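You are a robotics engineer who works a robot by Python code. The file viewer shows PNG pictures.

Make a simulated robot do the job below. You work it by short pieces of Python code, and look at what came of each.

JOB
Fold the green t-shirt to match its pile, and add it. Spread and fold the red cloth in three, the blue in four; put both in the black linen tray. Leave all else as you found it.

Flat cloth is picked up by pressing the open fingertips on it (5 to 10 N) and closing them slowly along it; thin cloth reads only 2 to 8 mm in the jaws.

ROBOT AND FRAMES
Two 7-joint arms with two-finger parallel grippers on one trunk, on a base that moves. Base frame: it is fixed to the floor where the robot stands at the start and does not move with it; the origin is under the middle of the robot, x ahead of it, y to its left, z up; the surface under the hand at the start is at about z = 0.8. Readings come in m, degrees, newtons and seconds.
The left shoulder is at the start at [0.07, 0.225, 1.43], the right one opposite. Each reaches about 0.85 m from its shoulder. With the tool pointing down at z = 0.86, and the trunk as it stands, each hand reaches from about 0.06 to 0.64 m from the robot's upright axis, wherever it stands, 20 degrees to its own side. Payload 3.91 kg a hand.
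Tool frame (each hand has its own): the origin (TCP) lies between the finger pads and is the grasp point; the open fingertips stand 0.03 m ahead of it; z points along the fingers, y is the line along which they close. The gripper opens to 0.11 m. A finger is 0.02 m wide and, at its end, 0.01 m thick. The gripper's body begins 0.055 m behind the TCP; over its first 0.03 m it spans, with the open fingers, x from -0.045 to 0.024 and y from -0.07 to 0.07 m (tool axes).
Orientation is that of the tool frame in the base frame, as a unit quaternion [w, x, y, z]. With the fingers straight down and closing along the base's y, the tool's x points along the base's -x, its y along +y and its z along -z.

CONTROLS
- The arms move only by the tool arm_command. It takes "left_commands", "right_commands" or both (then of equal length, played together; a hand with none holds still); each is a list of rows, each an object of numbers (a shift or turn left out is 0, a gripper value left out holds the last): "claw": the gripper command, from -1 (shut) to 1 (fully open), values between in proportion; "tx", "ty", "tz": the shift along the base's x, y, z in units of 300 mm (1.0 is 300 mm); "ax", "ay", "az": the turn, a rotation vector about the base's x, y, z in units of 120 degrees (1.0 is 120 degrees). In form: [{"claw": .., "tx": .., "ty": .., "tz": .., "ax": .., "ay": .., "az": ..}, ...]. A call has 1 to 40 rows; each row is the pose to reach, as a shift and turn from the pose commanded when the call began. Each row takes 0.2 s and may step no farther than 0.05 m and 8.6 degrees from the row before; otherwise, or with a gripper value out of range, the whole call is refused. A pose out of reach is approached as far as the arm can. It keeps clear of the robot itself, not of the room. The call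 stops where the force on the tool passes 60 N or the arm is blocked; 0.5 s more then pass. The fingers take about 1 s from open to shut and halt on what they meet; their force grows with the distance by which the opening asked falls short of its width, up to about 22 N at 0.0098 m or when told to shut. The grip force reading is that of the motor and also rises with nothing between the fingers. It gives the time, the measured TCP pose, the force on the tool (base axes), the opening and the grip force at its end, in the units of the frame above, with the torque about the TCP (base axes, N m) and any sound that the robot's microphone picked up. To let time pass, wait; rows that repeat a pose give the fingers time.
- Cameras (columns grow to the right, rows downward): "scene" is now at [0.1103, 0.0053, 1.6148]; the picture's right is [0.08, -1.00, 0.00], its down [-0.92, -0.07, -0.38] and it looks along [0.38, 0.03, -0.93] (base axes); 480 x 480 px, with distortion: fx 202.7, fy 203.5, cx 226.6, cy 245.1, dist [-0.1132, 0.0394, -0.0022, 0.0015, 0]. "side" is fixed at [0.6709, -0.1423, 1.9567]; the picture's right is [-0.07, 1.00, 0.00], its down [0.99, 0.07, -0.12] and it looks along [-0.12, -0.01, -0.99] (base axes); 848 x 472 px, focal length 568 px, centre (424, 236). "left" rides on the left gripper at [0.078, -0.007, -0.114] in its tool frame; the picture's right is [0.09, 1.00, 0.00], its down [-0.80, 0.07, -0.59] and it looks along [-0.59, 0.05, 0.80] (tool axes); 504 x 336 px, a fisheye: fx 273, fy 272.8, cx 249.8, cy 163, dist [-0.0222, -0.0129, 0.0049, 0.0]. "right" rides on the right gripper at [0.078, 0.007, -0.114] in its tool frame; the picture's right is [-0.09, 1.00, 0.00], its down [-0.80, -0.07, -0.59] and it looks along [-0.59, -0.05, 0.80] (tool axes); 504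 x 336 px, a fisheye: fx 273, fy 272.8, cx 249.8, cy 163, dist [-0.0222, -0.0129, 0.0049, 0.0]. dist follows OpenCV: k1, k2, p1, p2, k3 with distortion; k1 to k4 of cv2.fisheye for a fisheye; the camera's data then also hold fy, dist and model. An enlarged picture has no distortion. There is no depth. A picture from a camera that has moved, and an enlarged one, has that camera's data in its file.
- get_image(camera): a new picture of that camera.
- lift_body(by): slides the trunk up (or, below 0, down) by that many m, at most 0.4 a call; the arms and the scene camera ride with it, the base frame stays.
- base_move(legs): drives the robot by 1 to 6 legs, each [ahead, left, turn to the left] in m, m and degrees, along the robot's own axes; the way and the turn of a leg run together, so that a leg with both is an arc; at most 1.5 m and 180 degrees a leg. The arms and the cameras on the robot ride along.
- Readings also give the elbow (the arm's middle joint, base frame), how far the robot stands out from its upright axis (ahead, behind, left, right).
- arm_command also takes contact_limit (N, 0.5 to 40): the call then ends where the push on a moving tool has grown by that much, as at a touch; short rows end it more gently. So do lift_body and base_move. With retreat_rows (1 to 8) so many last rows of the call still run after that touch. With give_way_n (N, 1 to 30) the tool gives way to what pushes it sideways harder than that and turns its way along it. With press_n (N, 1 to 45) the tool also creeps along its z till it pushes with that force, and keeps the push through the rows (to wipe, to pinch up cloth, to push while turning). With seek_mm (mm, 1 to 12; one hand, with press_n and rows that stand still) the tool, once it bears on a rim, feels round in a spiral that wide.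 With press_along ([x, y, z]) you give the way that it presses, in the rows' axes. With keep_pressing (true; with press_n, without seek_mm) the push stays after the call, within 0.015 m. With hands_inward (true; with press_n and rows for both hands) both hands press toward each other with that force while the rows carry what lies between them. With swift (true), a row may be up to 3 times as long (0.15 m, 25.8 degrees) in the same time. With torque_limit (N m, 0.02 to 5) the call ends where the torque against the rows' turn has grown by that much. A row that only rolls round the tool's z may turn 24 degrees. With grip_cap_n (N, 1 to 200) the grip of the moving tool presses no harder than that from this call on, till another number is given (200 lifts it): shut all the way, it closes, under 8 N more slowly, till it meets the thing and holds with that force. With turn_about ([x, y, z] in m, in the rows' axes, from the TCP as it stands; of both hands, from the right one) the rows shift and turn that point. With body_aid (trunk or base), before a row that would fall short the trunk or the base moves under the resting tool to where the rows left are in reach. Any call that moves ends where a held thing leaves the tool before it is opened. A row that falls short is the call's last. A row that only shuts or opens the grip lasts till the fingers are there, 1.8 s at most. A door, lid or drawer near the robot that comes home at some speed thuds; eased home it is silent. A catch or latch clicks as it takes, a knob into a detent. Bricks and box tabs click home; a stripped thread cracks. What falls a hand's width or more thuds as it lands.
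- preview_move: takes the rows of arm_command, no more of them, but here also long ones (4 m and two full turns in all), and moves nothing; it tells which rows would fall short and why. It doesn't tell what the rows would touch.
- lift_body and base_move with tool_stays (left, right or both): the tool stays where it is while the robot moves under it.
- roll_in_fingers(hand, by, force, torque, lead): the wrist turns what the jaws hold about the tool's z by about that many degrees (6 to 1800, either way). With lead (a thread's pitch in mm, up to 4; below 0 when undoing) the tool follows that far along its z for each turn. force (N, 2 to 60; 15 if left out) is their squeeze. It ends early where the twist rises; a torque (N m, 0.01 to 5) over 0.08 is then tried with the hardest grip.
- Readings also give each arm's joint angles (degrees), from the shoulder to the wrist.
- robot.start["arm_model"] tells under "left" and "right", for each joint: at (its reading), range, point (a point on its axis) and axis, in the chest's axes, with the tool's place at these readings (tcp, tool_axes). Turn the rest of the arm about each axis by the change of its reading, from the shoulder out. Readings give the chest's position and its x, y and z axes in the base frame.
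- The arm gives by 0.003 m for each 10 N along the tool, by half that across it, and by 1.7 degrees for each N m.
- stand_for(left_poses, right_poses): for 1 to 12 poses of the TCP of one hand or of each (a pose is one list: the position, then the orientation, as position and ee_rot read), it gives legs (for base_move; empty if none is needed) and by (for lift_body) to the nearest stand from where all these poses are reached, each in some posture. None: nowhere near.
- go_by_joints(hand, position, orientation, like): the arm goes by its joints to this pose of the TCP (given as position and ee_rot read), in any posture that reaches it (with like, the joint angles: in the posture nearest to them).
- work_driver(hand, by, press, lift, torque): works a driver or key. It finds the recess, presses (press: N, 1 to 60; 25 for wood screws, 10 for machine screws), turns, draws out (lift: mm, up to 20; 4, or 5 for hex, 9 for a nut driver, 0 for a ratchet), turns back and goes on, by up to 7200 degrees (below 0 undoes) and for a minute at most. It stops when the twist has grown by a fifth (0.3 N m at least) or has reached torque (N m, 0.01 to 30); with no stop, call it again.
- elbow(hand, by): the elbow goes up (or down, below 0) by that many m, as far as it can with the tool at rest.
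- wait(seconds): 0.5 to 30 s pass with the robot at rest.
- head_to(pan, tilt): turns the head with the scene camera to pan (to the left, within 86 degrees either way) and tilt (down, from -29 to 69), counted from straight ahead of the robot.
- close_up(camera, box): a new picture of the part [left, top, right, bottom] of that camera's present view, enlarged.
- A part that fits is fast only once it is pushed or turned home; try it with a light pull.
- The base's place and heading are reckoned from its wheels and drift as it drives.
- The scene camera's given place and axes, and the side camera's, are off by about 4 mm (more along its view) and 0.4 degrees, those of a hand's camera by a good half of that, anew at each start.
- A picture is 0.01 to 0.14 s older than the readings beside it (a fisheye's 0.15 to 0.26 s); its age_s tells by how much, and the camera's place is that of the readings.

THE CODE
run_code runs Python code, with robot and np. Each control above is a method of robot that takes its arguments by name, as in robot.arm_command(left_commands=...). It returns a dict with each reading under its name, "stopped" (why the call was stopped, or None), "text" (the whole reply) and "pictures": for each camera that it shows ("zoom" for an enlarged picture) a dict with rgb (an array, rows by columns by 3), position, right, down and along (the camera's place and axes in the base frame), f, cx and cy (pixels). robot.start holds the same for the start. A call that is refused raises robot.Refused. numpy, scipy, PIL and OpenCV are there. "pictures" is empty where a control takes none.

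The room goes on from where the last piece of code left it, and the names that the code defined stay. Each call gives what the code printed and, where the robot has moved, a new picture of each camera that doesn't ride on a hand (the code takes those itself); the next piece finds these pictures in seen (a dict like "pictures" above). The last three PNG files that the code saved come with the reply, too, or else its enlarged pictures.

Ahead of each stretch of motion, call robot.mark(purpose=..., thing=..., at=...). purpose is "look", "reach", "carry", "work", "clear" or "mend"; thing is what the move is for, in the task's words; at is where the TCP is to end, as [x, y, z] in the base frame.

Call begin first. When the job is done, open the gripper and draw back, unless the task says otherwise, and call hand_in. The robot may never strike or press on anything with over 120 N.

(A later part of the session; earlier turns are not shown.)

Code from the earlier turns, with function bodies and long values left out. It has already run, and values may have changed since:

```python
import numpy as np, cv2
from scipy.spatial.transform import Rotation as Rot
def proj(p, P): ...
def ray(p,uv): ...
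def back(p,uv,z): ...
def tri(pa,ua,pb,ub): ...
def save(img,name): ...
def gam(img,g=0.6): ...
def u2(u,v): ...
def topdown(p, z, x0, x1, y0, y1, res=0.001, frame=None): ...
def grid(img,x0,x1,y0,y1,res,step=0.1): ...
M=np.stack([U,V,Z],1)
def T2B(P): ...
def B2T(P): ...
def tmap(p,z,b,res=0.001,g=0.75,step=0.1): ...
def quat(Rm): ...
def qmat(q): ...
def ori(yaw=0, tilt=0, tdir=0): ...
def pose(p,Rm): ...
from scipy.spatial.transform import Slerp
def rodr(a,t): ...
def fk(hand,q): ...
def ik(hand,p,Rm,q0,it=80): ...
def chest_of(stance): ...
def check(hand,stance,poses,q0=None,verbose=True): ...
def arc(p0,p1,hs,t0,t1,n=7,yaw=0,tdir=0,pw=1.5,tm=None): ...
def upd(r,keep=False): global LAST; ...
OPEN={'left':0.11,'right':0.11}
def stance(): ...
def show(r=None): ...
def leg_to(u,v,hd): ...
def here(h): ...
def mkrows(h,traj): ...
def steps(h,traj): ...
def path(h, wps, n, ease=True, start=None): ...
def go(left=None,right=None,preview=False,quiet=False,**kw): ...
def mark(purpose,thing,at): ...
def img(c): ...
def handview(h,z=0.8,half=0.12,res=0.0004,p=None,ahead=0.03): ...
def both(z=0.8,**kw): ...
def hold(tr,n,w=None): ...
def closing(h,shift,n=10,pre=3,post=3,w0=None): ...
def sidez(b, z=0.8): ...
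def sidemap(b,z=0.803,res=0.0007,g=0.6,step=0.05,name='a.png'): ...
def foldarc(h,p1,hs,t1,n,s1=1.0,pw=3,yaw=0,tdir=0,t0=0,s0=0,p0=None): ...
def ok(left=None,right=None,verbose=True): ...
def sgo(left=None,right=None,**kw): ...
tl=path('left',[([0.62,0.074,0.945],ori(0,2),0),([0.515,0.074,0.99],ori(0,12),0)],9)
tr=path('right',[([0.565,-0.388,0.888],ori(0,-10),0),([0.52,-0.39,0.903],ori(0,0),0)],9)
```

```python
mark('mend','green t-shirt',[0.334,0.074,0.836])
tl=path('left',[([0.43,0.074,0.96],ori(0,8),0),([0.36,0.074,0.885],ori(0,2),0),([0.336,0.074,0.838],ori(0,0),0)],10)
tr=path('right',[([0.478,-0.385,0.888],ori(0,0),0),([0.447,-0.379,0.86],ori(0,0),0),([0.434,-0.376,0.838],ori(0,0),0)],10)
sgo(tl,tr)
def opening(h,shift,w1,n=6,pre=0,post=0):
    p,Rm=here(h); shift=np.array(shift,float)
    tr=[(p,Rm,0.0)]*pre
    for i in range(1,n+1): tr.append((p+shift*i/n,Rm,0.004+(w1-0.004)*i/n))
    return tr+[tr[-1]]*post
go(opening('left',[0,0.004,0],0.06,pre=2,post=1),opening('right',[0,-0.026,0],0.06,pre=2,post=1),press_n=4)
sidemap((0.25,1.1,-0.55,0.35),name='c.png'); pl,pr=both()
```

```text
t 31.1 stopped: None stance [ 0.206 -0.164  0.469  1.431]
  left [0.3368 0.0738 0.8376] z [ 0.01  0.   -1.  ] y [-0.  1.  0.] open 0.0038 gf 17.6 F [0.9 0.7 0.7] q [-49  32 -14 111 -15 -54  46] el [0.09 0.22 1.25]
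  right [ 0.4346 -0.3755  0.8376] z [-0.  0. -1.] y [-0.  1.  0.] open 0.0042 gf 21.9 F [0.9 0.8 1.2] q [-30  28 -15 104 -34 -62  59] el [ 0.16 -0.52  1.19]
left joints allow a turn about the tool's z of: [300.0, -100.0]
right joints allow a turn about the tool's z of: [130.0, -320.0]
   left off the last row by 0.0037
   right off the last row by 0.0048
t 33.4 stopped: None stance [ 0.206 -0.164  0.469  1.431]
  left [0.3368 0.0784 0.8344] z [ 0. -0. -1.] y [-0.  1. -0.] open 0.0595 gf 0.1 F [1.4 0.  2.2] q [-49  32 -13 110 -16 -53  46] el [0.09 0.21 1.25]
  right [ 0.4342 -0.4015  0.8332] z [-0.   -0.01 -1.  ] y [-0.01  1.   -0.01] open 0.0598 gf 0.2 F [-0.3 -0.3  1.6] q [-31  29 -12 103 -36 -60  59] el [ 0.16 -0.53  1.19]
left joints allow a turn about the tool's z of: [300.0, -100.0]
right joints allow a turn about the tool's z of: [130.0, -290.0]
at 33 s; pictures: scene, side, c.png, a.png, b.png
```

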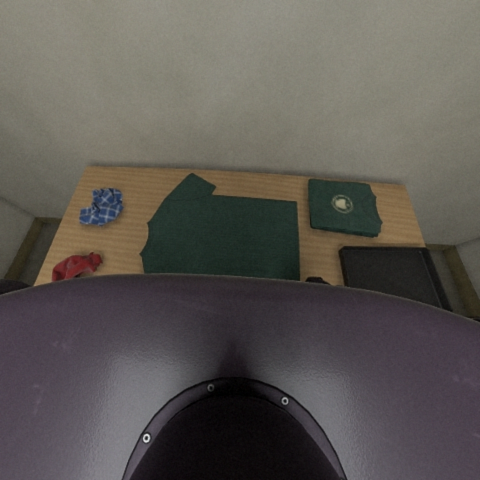

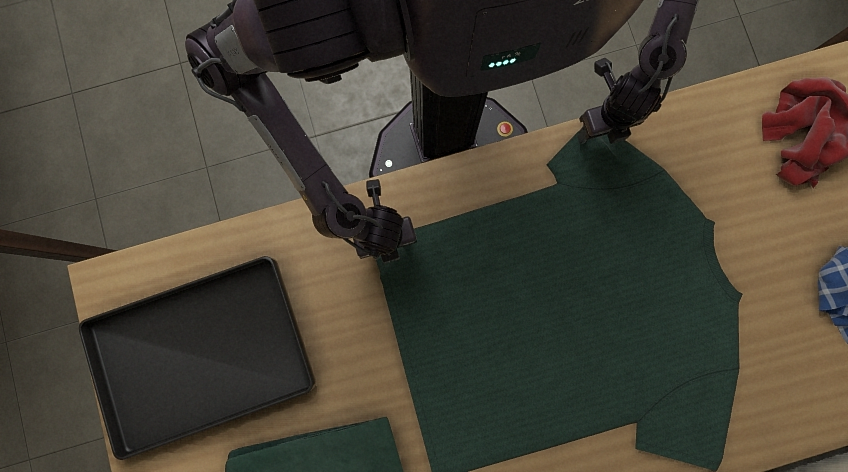

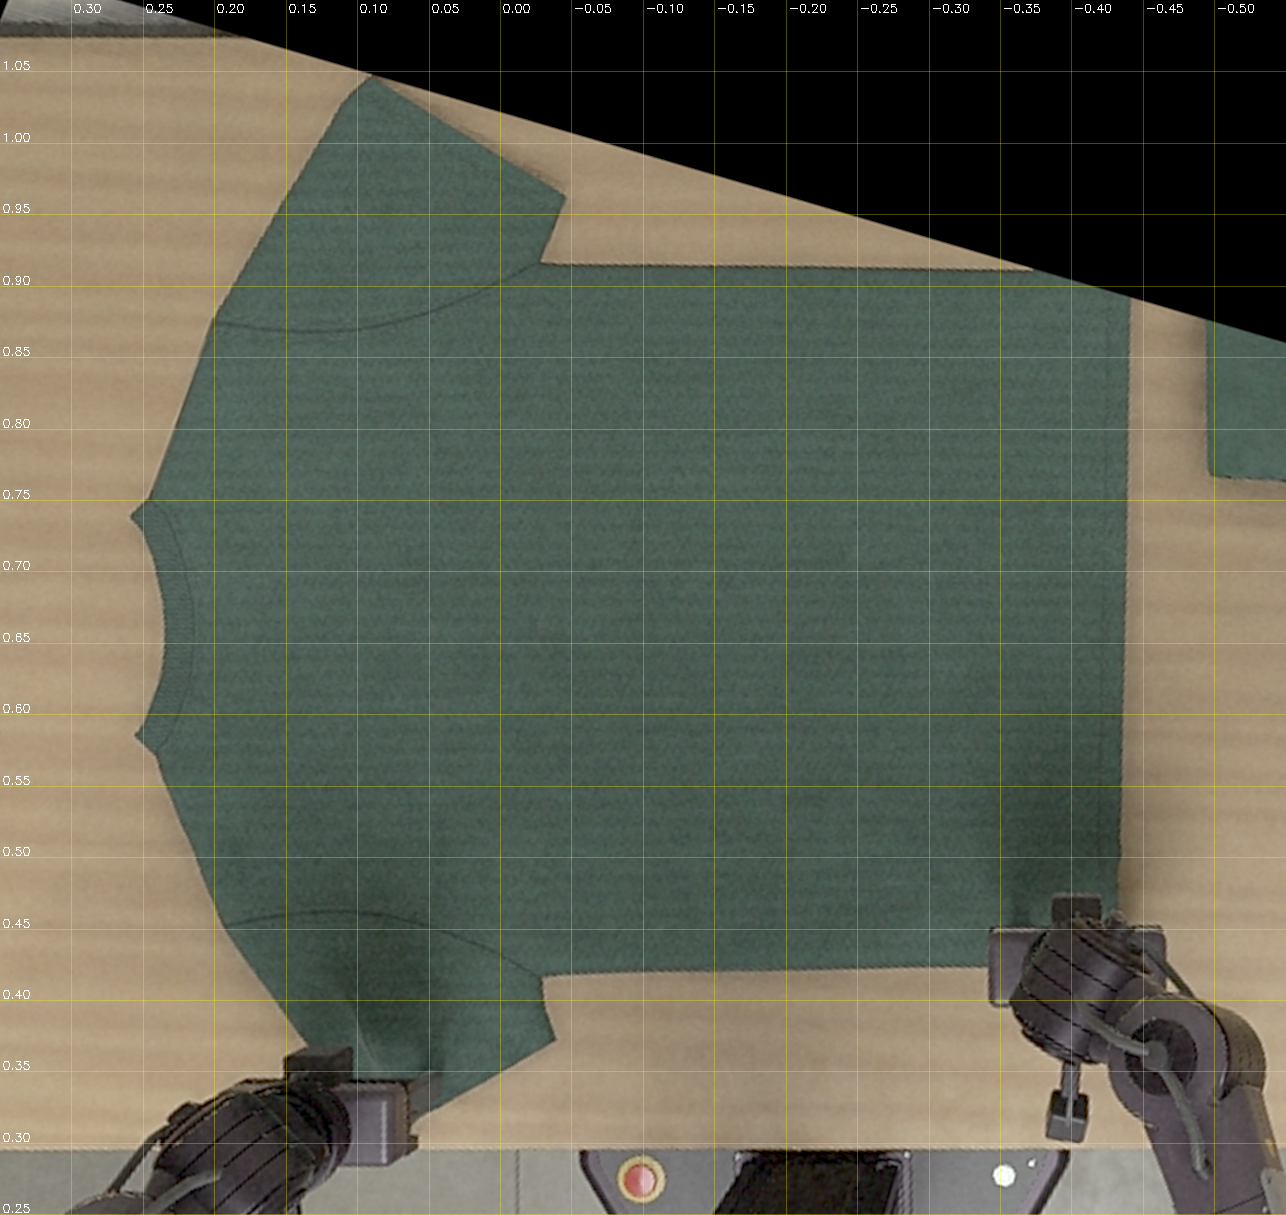

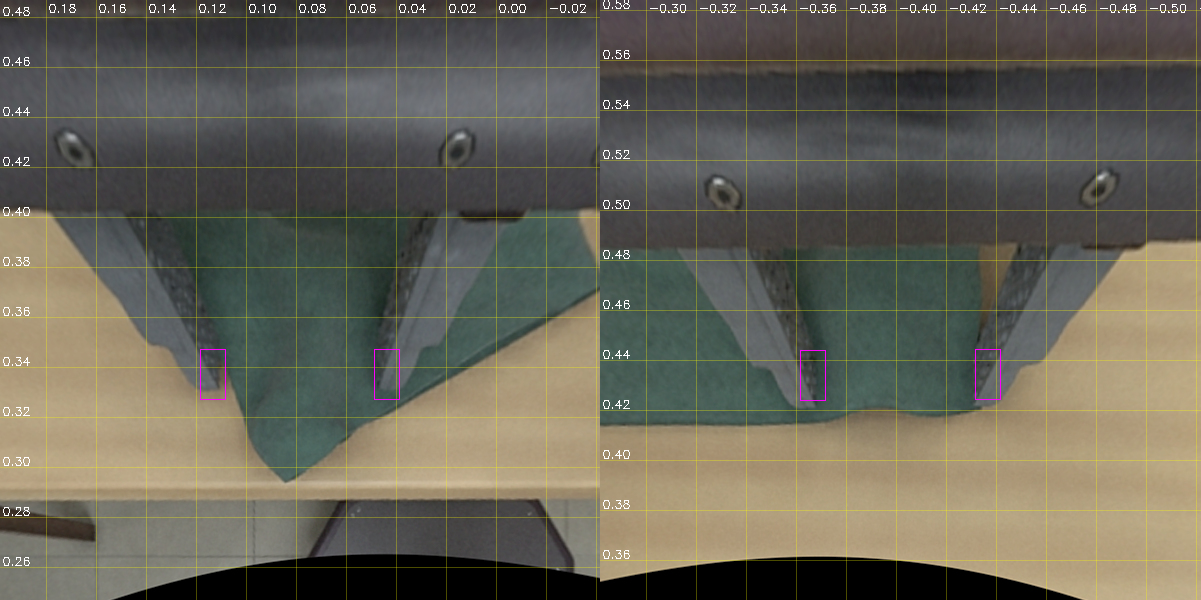

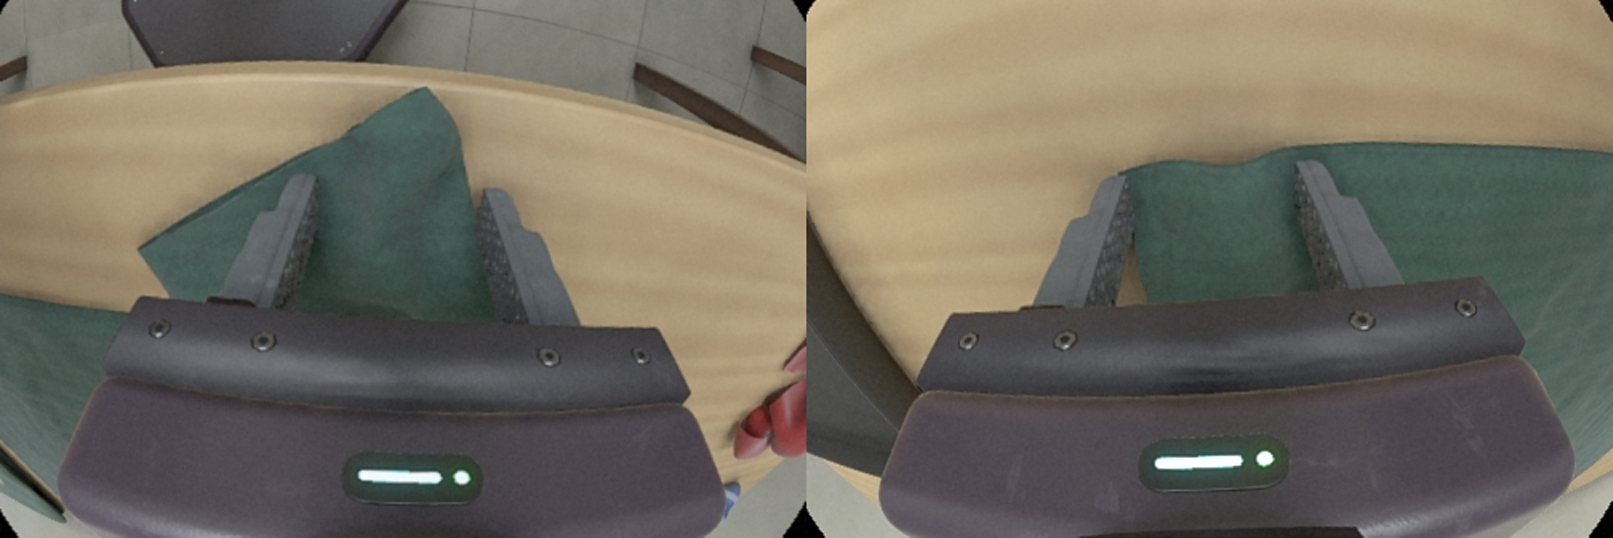

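```python
mark('reach','green t-shirt',[0.335,0.085,0.833])
def hop(h,p1,R1,w,n,up=0.035,a=0.12,b=0.9):
    p0,R0_=here(h); p1=np.array(p1,float); sl=Slerp([0,1],Rot.from_matrix([R0_,R1])); out=[]
    for i in range(1,n+1):
        s=i/n; f=np.clip((s-a)/(b-a),0,1); fs=f*f*(3-2*f)
        p=p0+(p1-p0)*fs; p[2]=p0[2]+(p1[2]-p0[2])*s+up*np.sin(np.pi*s)**0.7 if s<1 else p1[2]
        out.append((p,sl(f).as_matrix(),OPEN[h]+(w-OPEN[h])*min(1,np.floor(f*3)/3)))
    return out
tl=hop('left',[0.335,0.085,0.85],ori(-90),0.045,14); tr=hop('right',[0.449,-0.413,0.85],ori(90),0.04,14)
sgo(tl,tr)
pl,pr=both(ahead=0)
```

```text
t 36.8 stopped: None stance [ 0.206 -0.164  0.469  1.431]
  left [0.3356 0.085  0.8502] z [-0. -0. -1.] y [ 1. -0. -0.] open 0.0444 gf 0.1 F [ 1.4 -0.7  0.1] q [-35  57 -35 114 -21 -49 -12] el [0.18 0.31 1.28]
  right [ 0.4499 -0.4132  0.8492] z [-0.  0. -1.] y [-1.  0.  0.] open 0.0395 gf 0.1 F [0.2 0.3 0.3] q [-16  48 -31 104 -48 -50   0] el [ 0.24 -0.61  1.23]
left joints allow a turn about the tool's z of: [180.0, -190.0]
right joints allow a turn about the tool's z of: [220.0, -200.0]
at 37 s; pictures: scene, side, a.png, b.png
```

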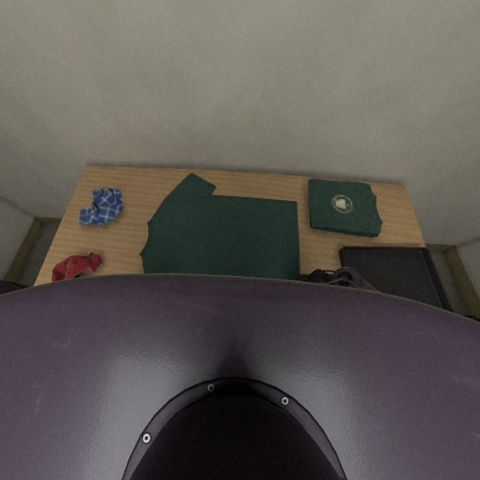

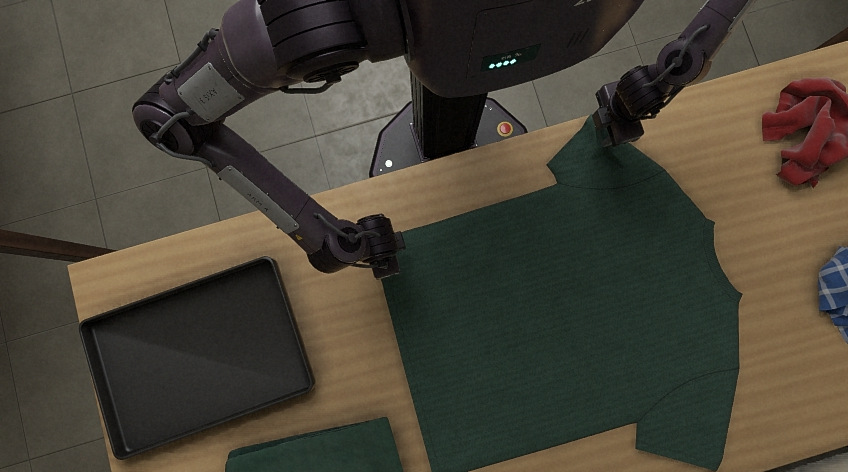

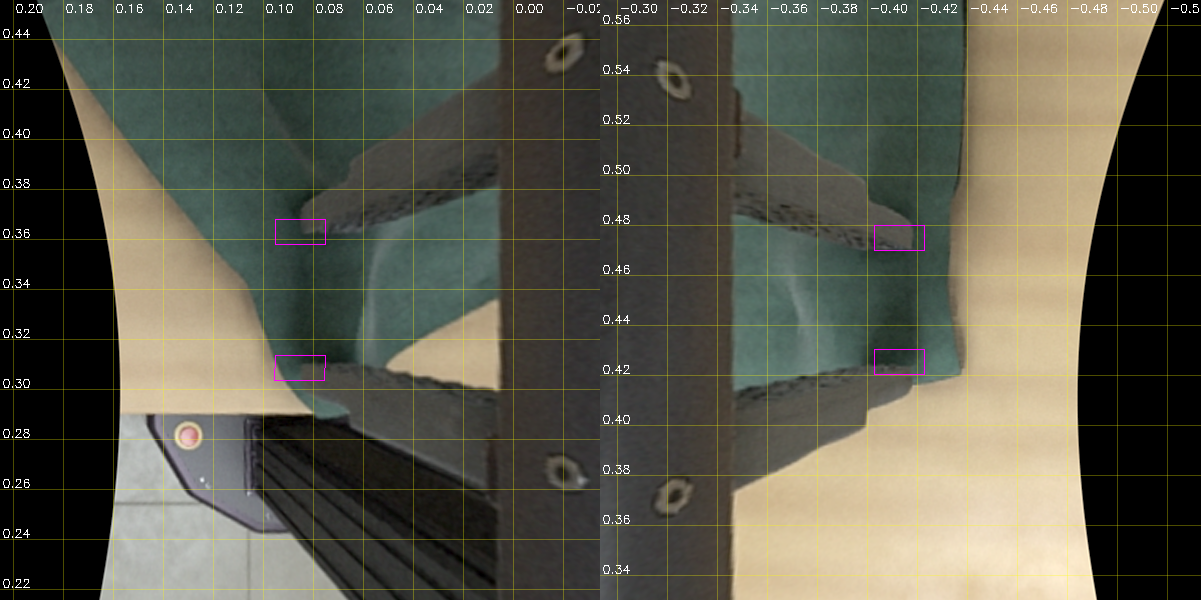

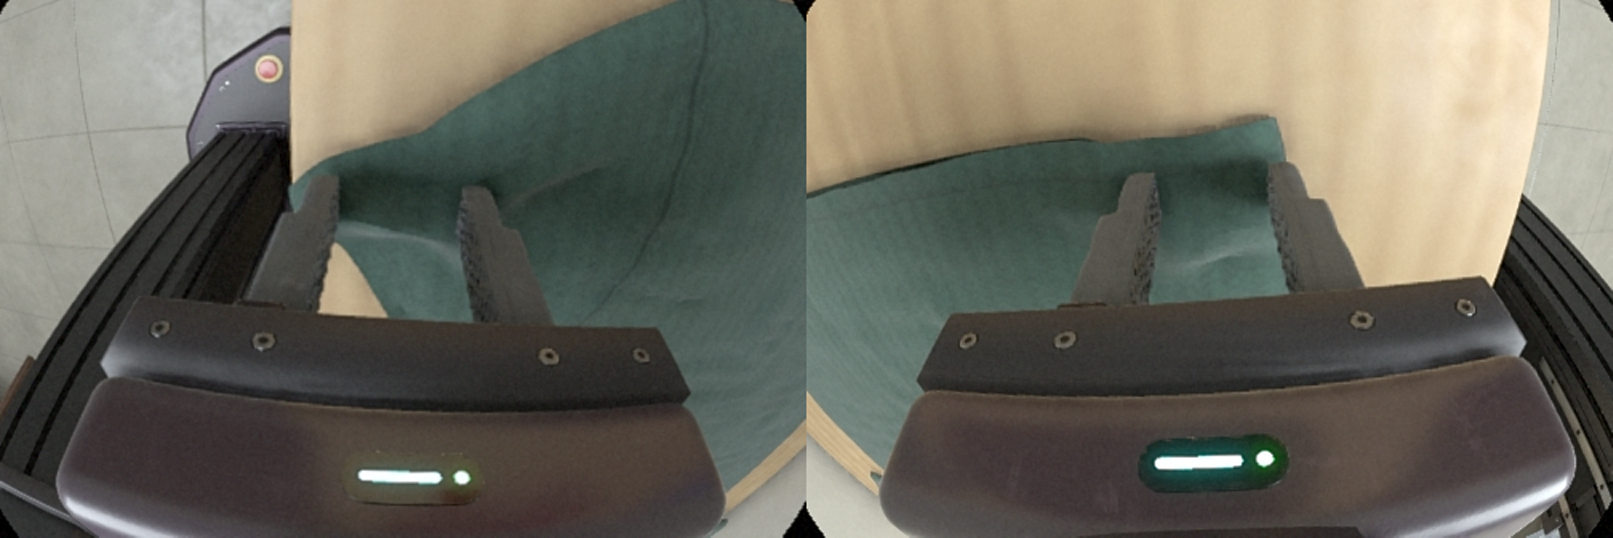

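```python
def pinch(h,p,shift,n=8,ndown=2,pre=4,post=3,Rm=None,w0=None):
    p0,R0_=here(h); Rm=R0_ if Rm is None else Rm; w0=OPEN[h] if w0 is None else w0
    p=np.array(p,float); shift=np.array(shift,float)
    tr=[(p0+(p-p0)*(1-(1-i/ndown)**2),Rm,w0) for i in range(1,ndown+1)]+[(p,Rm,w0)]*pre
    for i in range(1,n+1): tr.append((p+shift*i/n,Rm,w0*(1-i/n)))
    return tr+[tr[-1]]*post
mark('work','green t-shirt',[0.355,0.084,0.833])
go(pinch('left',[0.335,0.084,0.838],[0.019,0,0]),pinch('right',[0.450,-0.414,0.838],[0.017,0,0]),press_n=7)
sidemap((0.25,1.1,-0.55,0.35),name='c.png'); pl,pr=both(ahead=0)
```

```text
left off the last row by 0.0054
   right off the last row by 0.0056
t 40.4 stopped: None stance [ 0.206 -0.164  0.469  1.431]
  left [0.354  0.0838 0.8326] z [-0.   -0.01 -1.  ] y [ 1. -0. -0.] open 0.0035 gf 19.9 F [0.1 0.4 9.1] q [-31  53 -35 109 -24 -49 -13] el [0.19 0.29 1.26]
  right [ 0.4669 -0.4137  0.8324] z [-0. -0. -1.] y [-1.  0.  0.] open 0.0066 gf 3.2 F [-2.1  0.   7.4] q [-12  45 -32  98 -47 -50  -3] el [ 0.25 -0.59  1.21]
left joints allow a turn about the tool's z of: [190.0, -180.0]
right joints allow a turn about the tool's z of: [210.0, -200.0]
at 40 s; pictures: scene, side, c.png, a.png, b.png
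```

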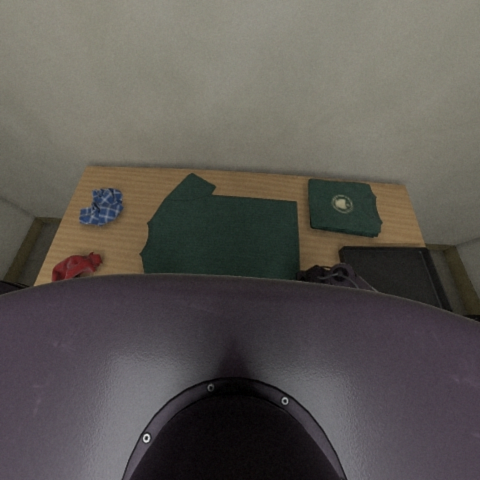

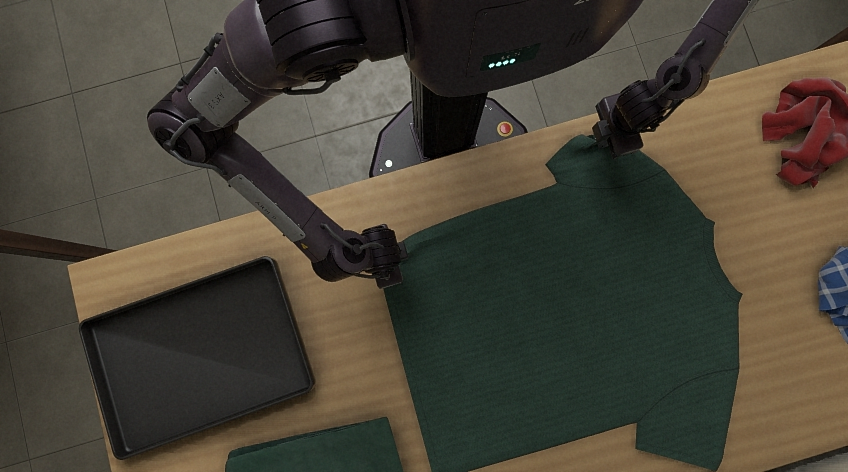

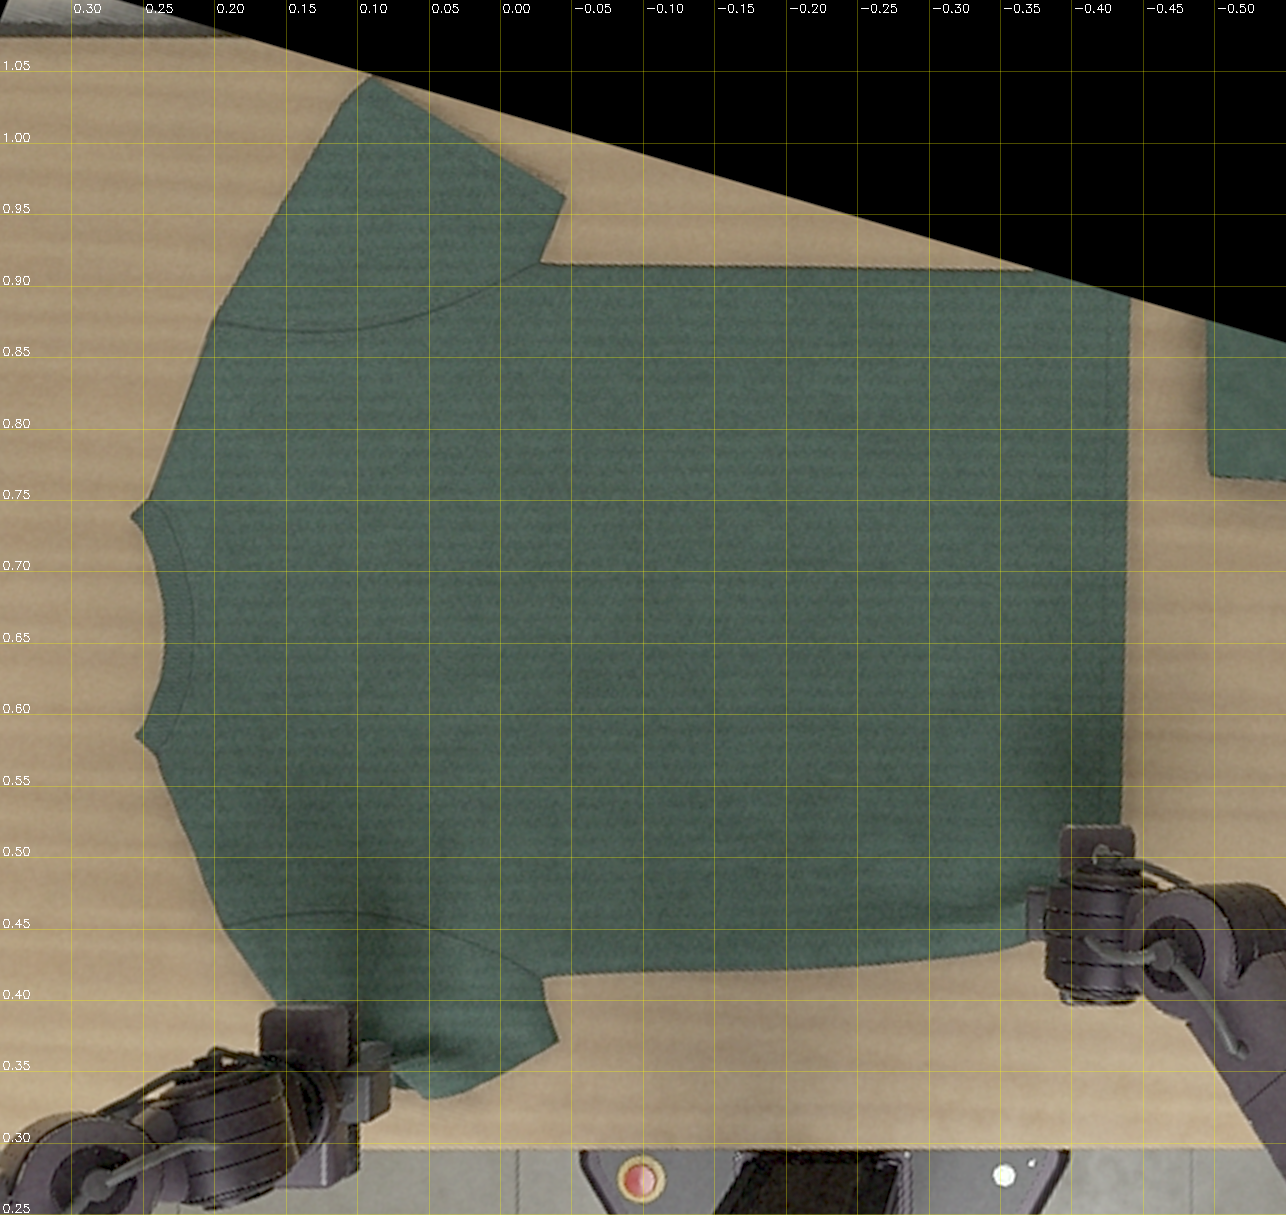

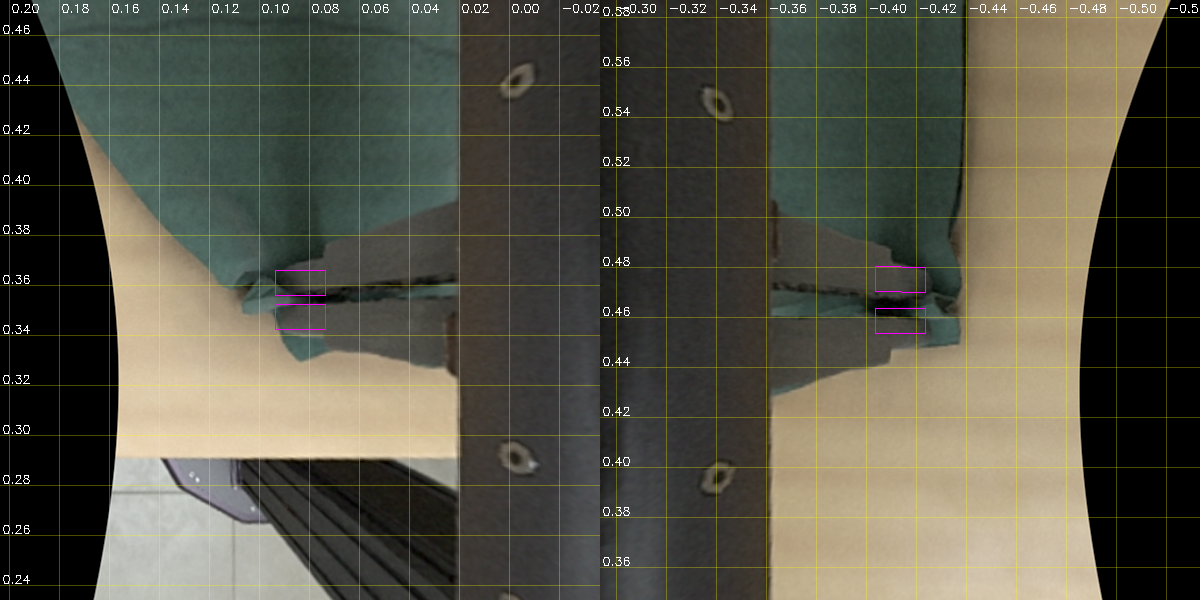

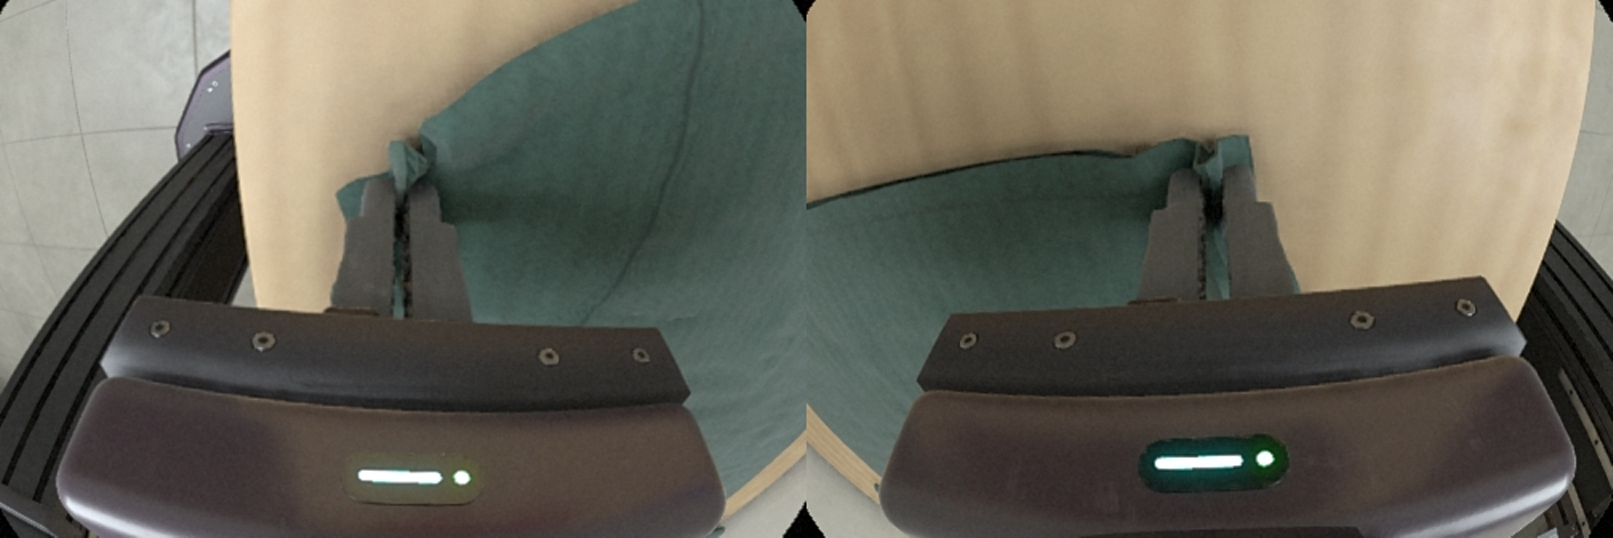

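```python
def tips(h):
    p,Rm=here(h); return p+0.03*(M.T@Rm)[:,2]
def tip2tcp(p,Rm): return np.array(p,float)-0.03*(M.T@Rm)[:,2]
def foldarc(h,p1,H,t1,n,pw=2.5,yaw=0,tdir=0,t0=0,p0=None,w=0.0,sk=1.0):
    p0=tips(h) if p0 is None else np.array(p0,float); p1=np.array(p1,float); out=[]
    for s in np.linspace(0,1,n+1)[1:]:
        f=((1-np.cos(np.pi*s))/2)**sk
        p=p0+(p1-p0)*f; p[2]+=H*np.sin(np.pi*s)
        Rm=ori(yaw,t0+(t1-t0)*s**pw,tdir)
        out.append((tip2tcp(p,Rm),Rm,w))
    return out
def pre(h,tr,n,w=0.0):
    p,Rm=here(h); return [(p,Rm,w)]*n+tr
mark('work','green t-shirt',[0.65,0.084,0.855])
tl=pre('left',foldarc('left',[0.635,0.084,0.83],0.11,-22,17,yaw=-90,pw=3),1)
tr=pre('right',foldarc('right',[0.545,-0.414,0.83],0.03,-22,17,yaw=90),1)
sgo(tl,tr)
sidemap((0.35,1.1,-0.55,0.35),name='c.png'); pl,pr=both(ahead=0)
```

```text
t 45.2 stopped: None stance [ 0.206 -0.164  0.469  1.431]
  left [0.6465 0.0846 0.8554] z [-0.37  0.   -0.93] y [ 0.93  0.   -0.37] open 0.0032 gf 20.1 F [ 3.   1.  -0.1] q [ 53  18 -84  31 -78  -9  11] el [0.51 0.14 1.26]
  right [ 0.5567 -0.4146  0.8556] z [-0.37  0.   -0.93] y [-0.93 -0.    0.37] open 0.0038 gf 21.5 F [ 0.7 -0.2  0. ] q [ 33  36 -61  65 -83 -28  21] el [ 0.43 -0.55  1.22]
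left joints allow a turn about the tool's z of: [220.0, -340.0]
right joints allow a turn about the tool's z of: [150.0, -230.0]
at 45 s; pictures: scene, side, c.png, a.png, b.png
```

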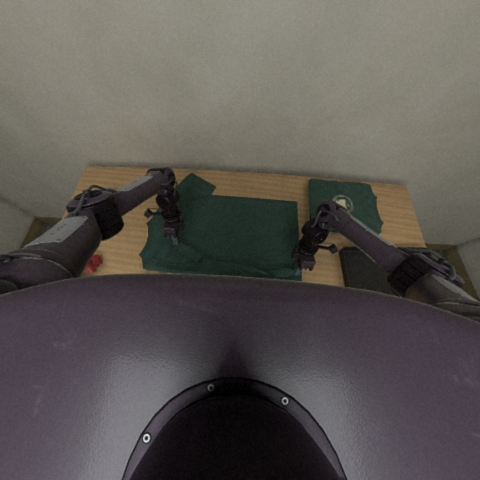

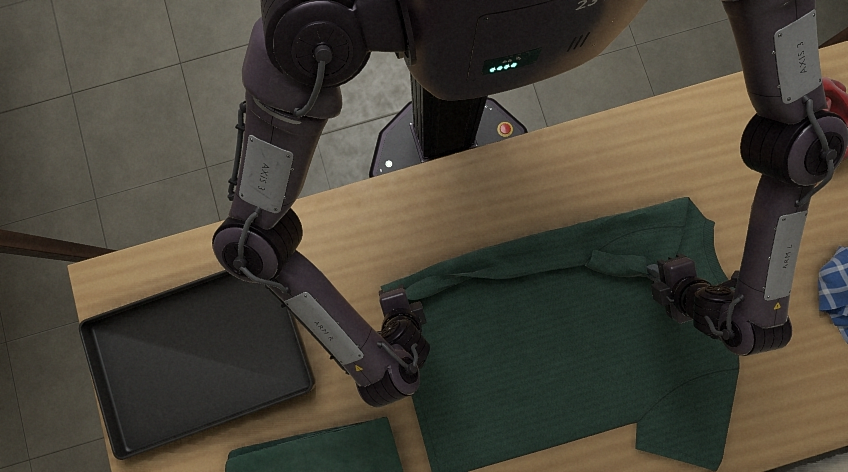

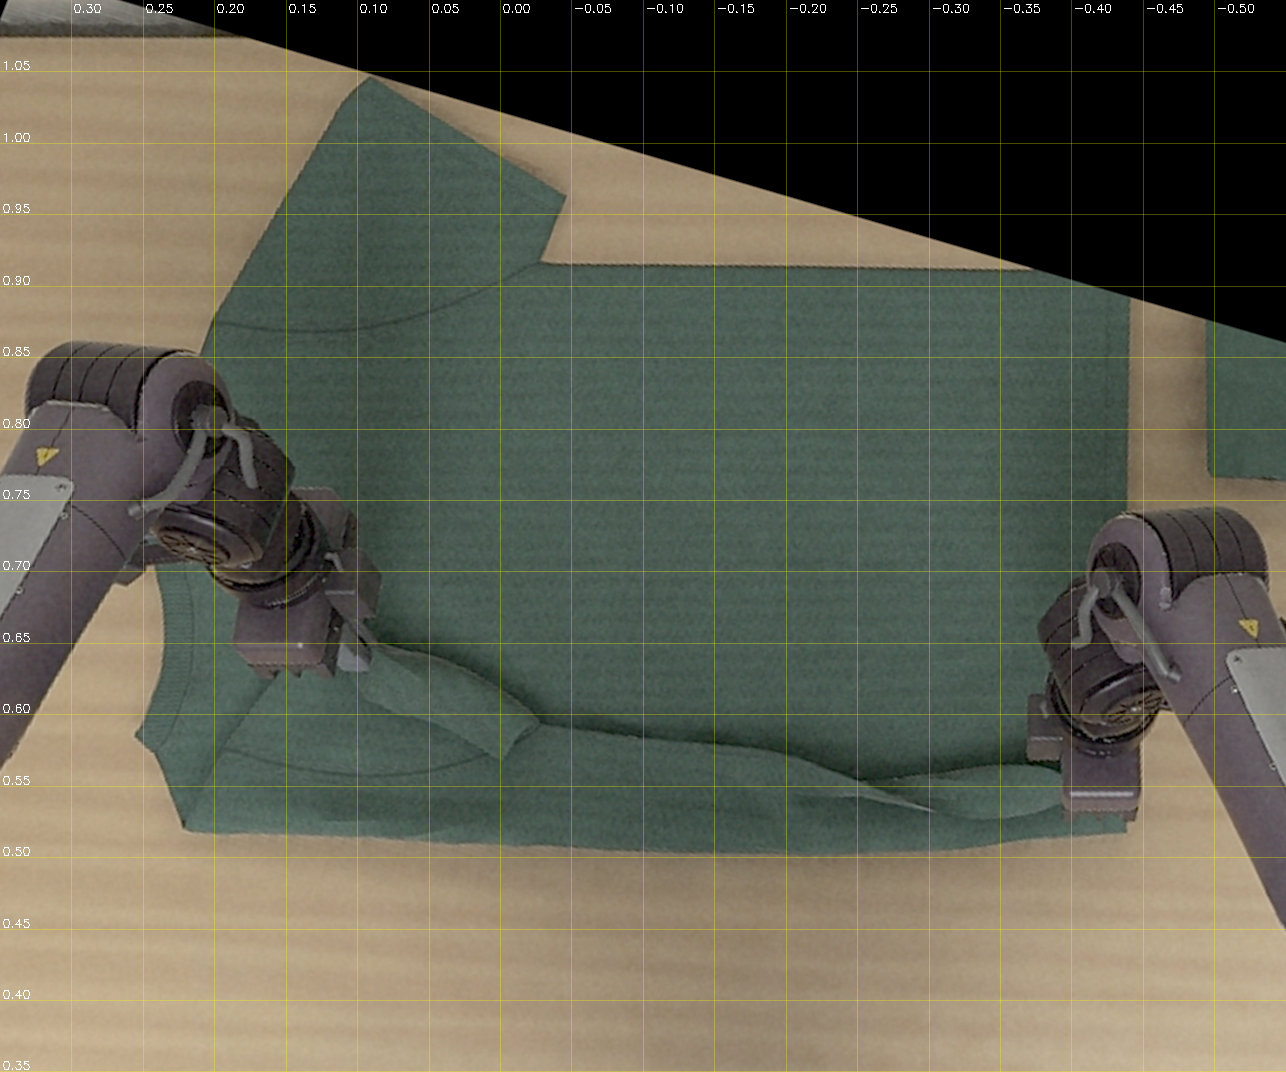

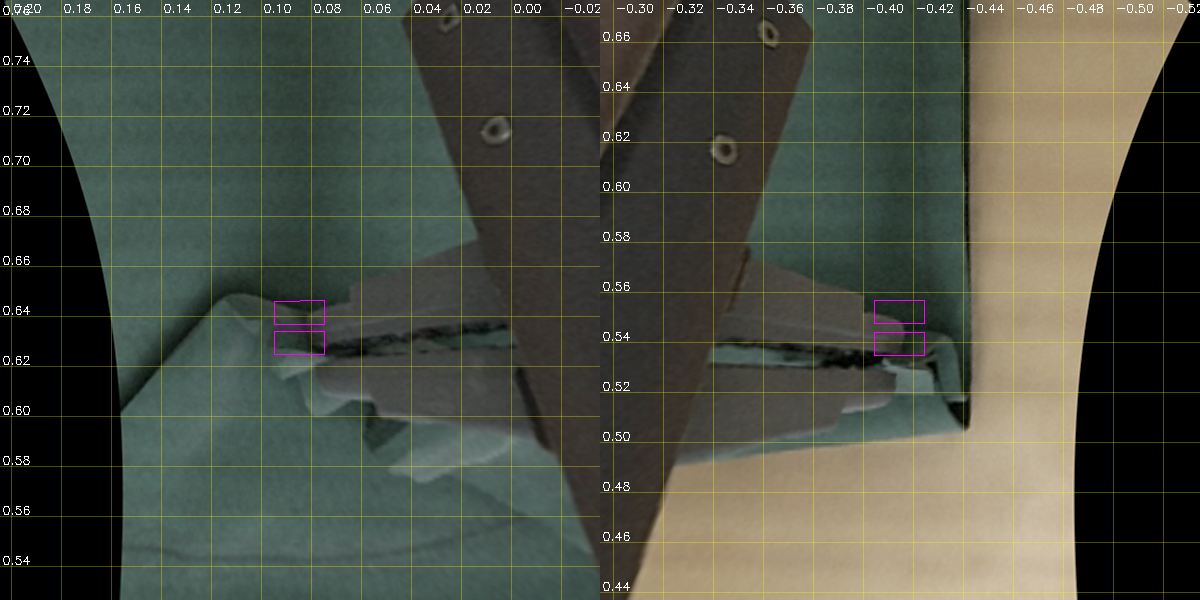

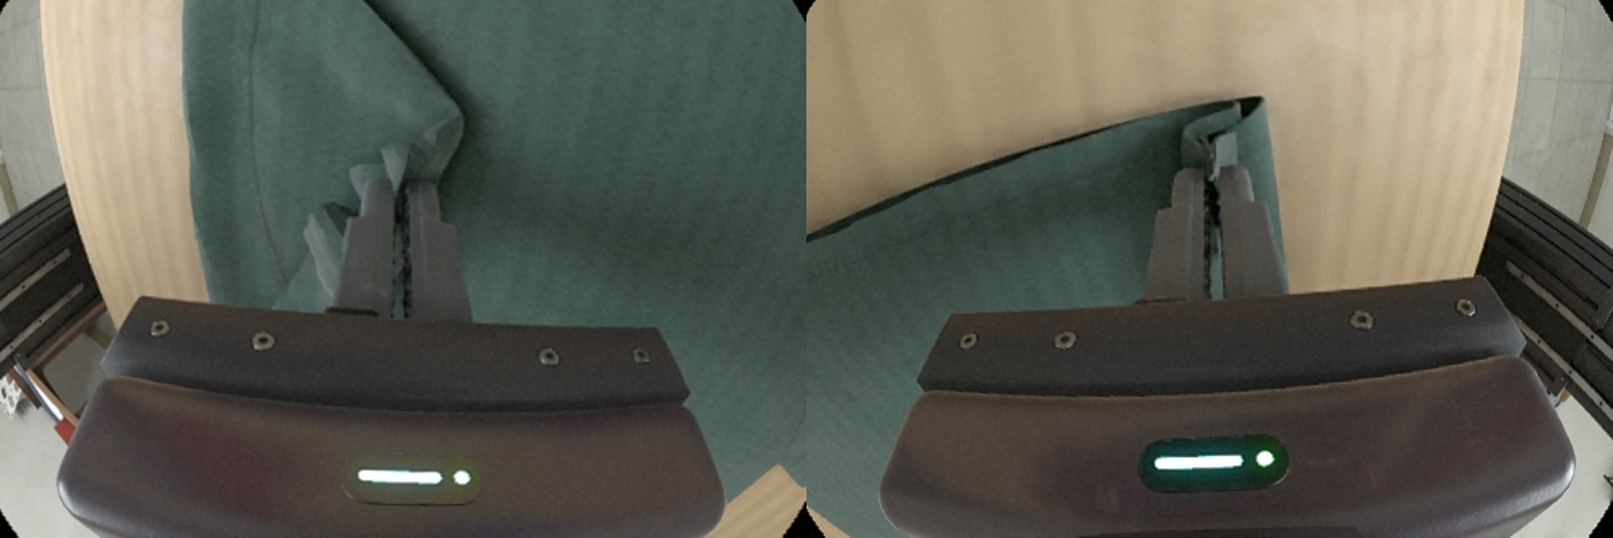

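```python
mark('work','green t-shirt',[0.67,0.084,0.852])
Rl=ori(-90,-22); Rr=ori(90,-28)
tl=path('left',[(tip2tcp([0.657,0.084,0.826],Rl),Rl,0)],4); tr=path('right',[(tip2tcp([0.577,-0.414,0.826],Rr),Rr,0)],4)
def letgo(tr,shift,w,n=4,post=1):
    p,Rm,_=tr[-1]; out=list(tr)
    for i in range(1,n+1): out.append((p+np.array(shift)*i/n,Rm,0.004+(w-0.004)*i/n))
    return out+[out[-1]]*post
tl=letgo(tl,[0.02,0,0.004],0.045); tr=letgo(tr,[0.022,0,0.004],0.045)
sgo(tl,tr)
sidemap((0.35,1.1,-0.55,0.35),name='c.png'); pl,pr=both(ahead=0)
```

```text
t 48.0 stopped: None stance [ 0.206 -0.164  0.469  1.431]
  left [0.6882 0.0848 0.8551] z [-0.38  0.   -0.93] y [ 0.93  0.   -0.38] open 0.0448 gf 0.1 F [ 2.3  1.2 -0.4] q [  60    2 -143   15  -61   46   29] el [0.53 0.06 1.27]
  right [ 0.6128 -0.4147  0.8538] z [-0.47  0.   -0.88] y [-0.88  0.    0.47] open 0.0451 gf 0.1 F [ 0.7 -0.5  0.7] q [ 50  20 -79  32 -84 -12  11] el [ 0.5  -0.47  1.25]
left joints allow a turn about the tool's z of: [210.0, -140.0]
right joints allow a turn about the tool's z of: [160.0, -220.0]
at 48 s; pictures: scene, side, c.png, a.png, b.png
```

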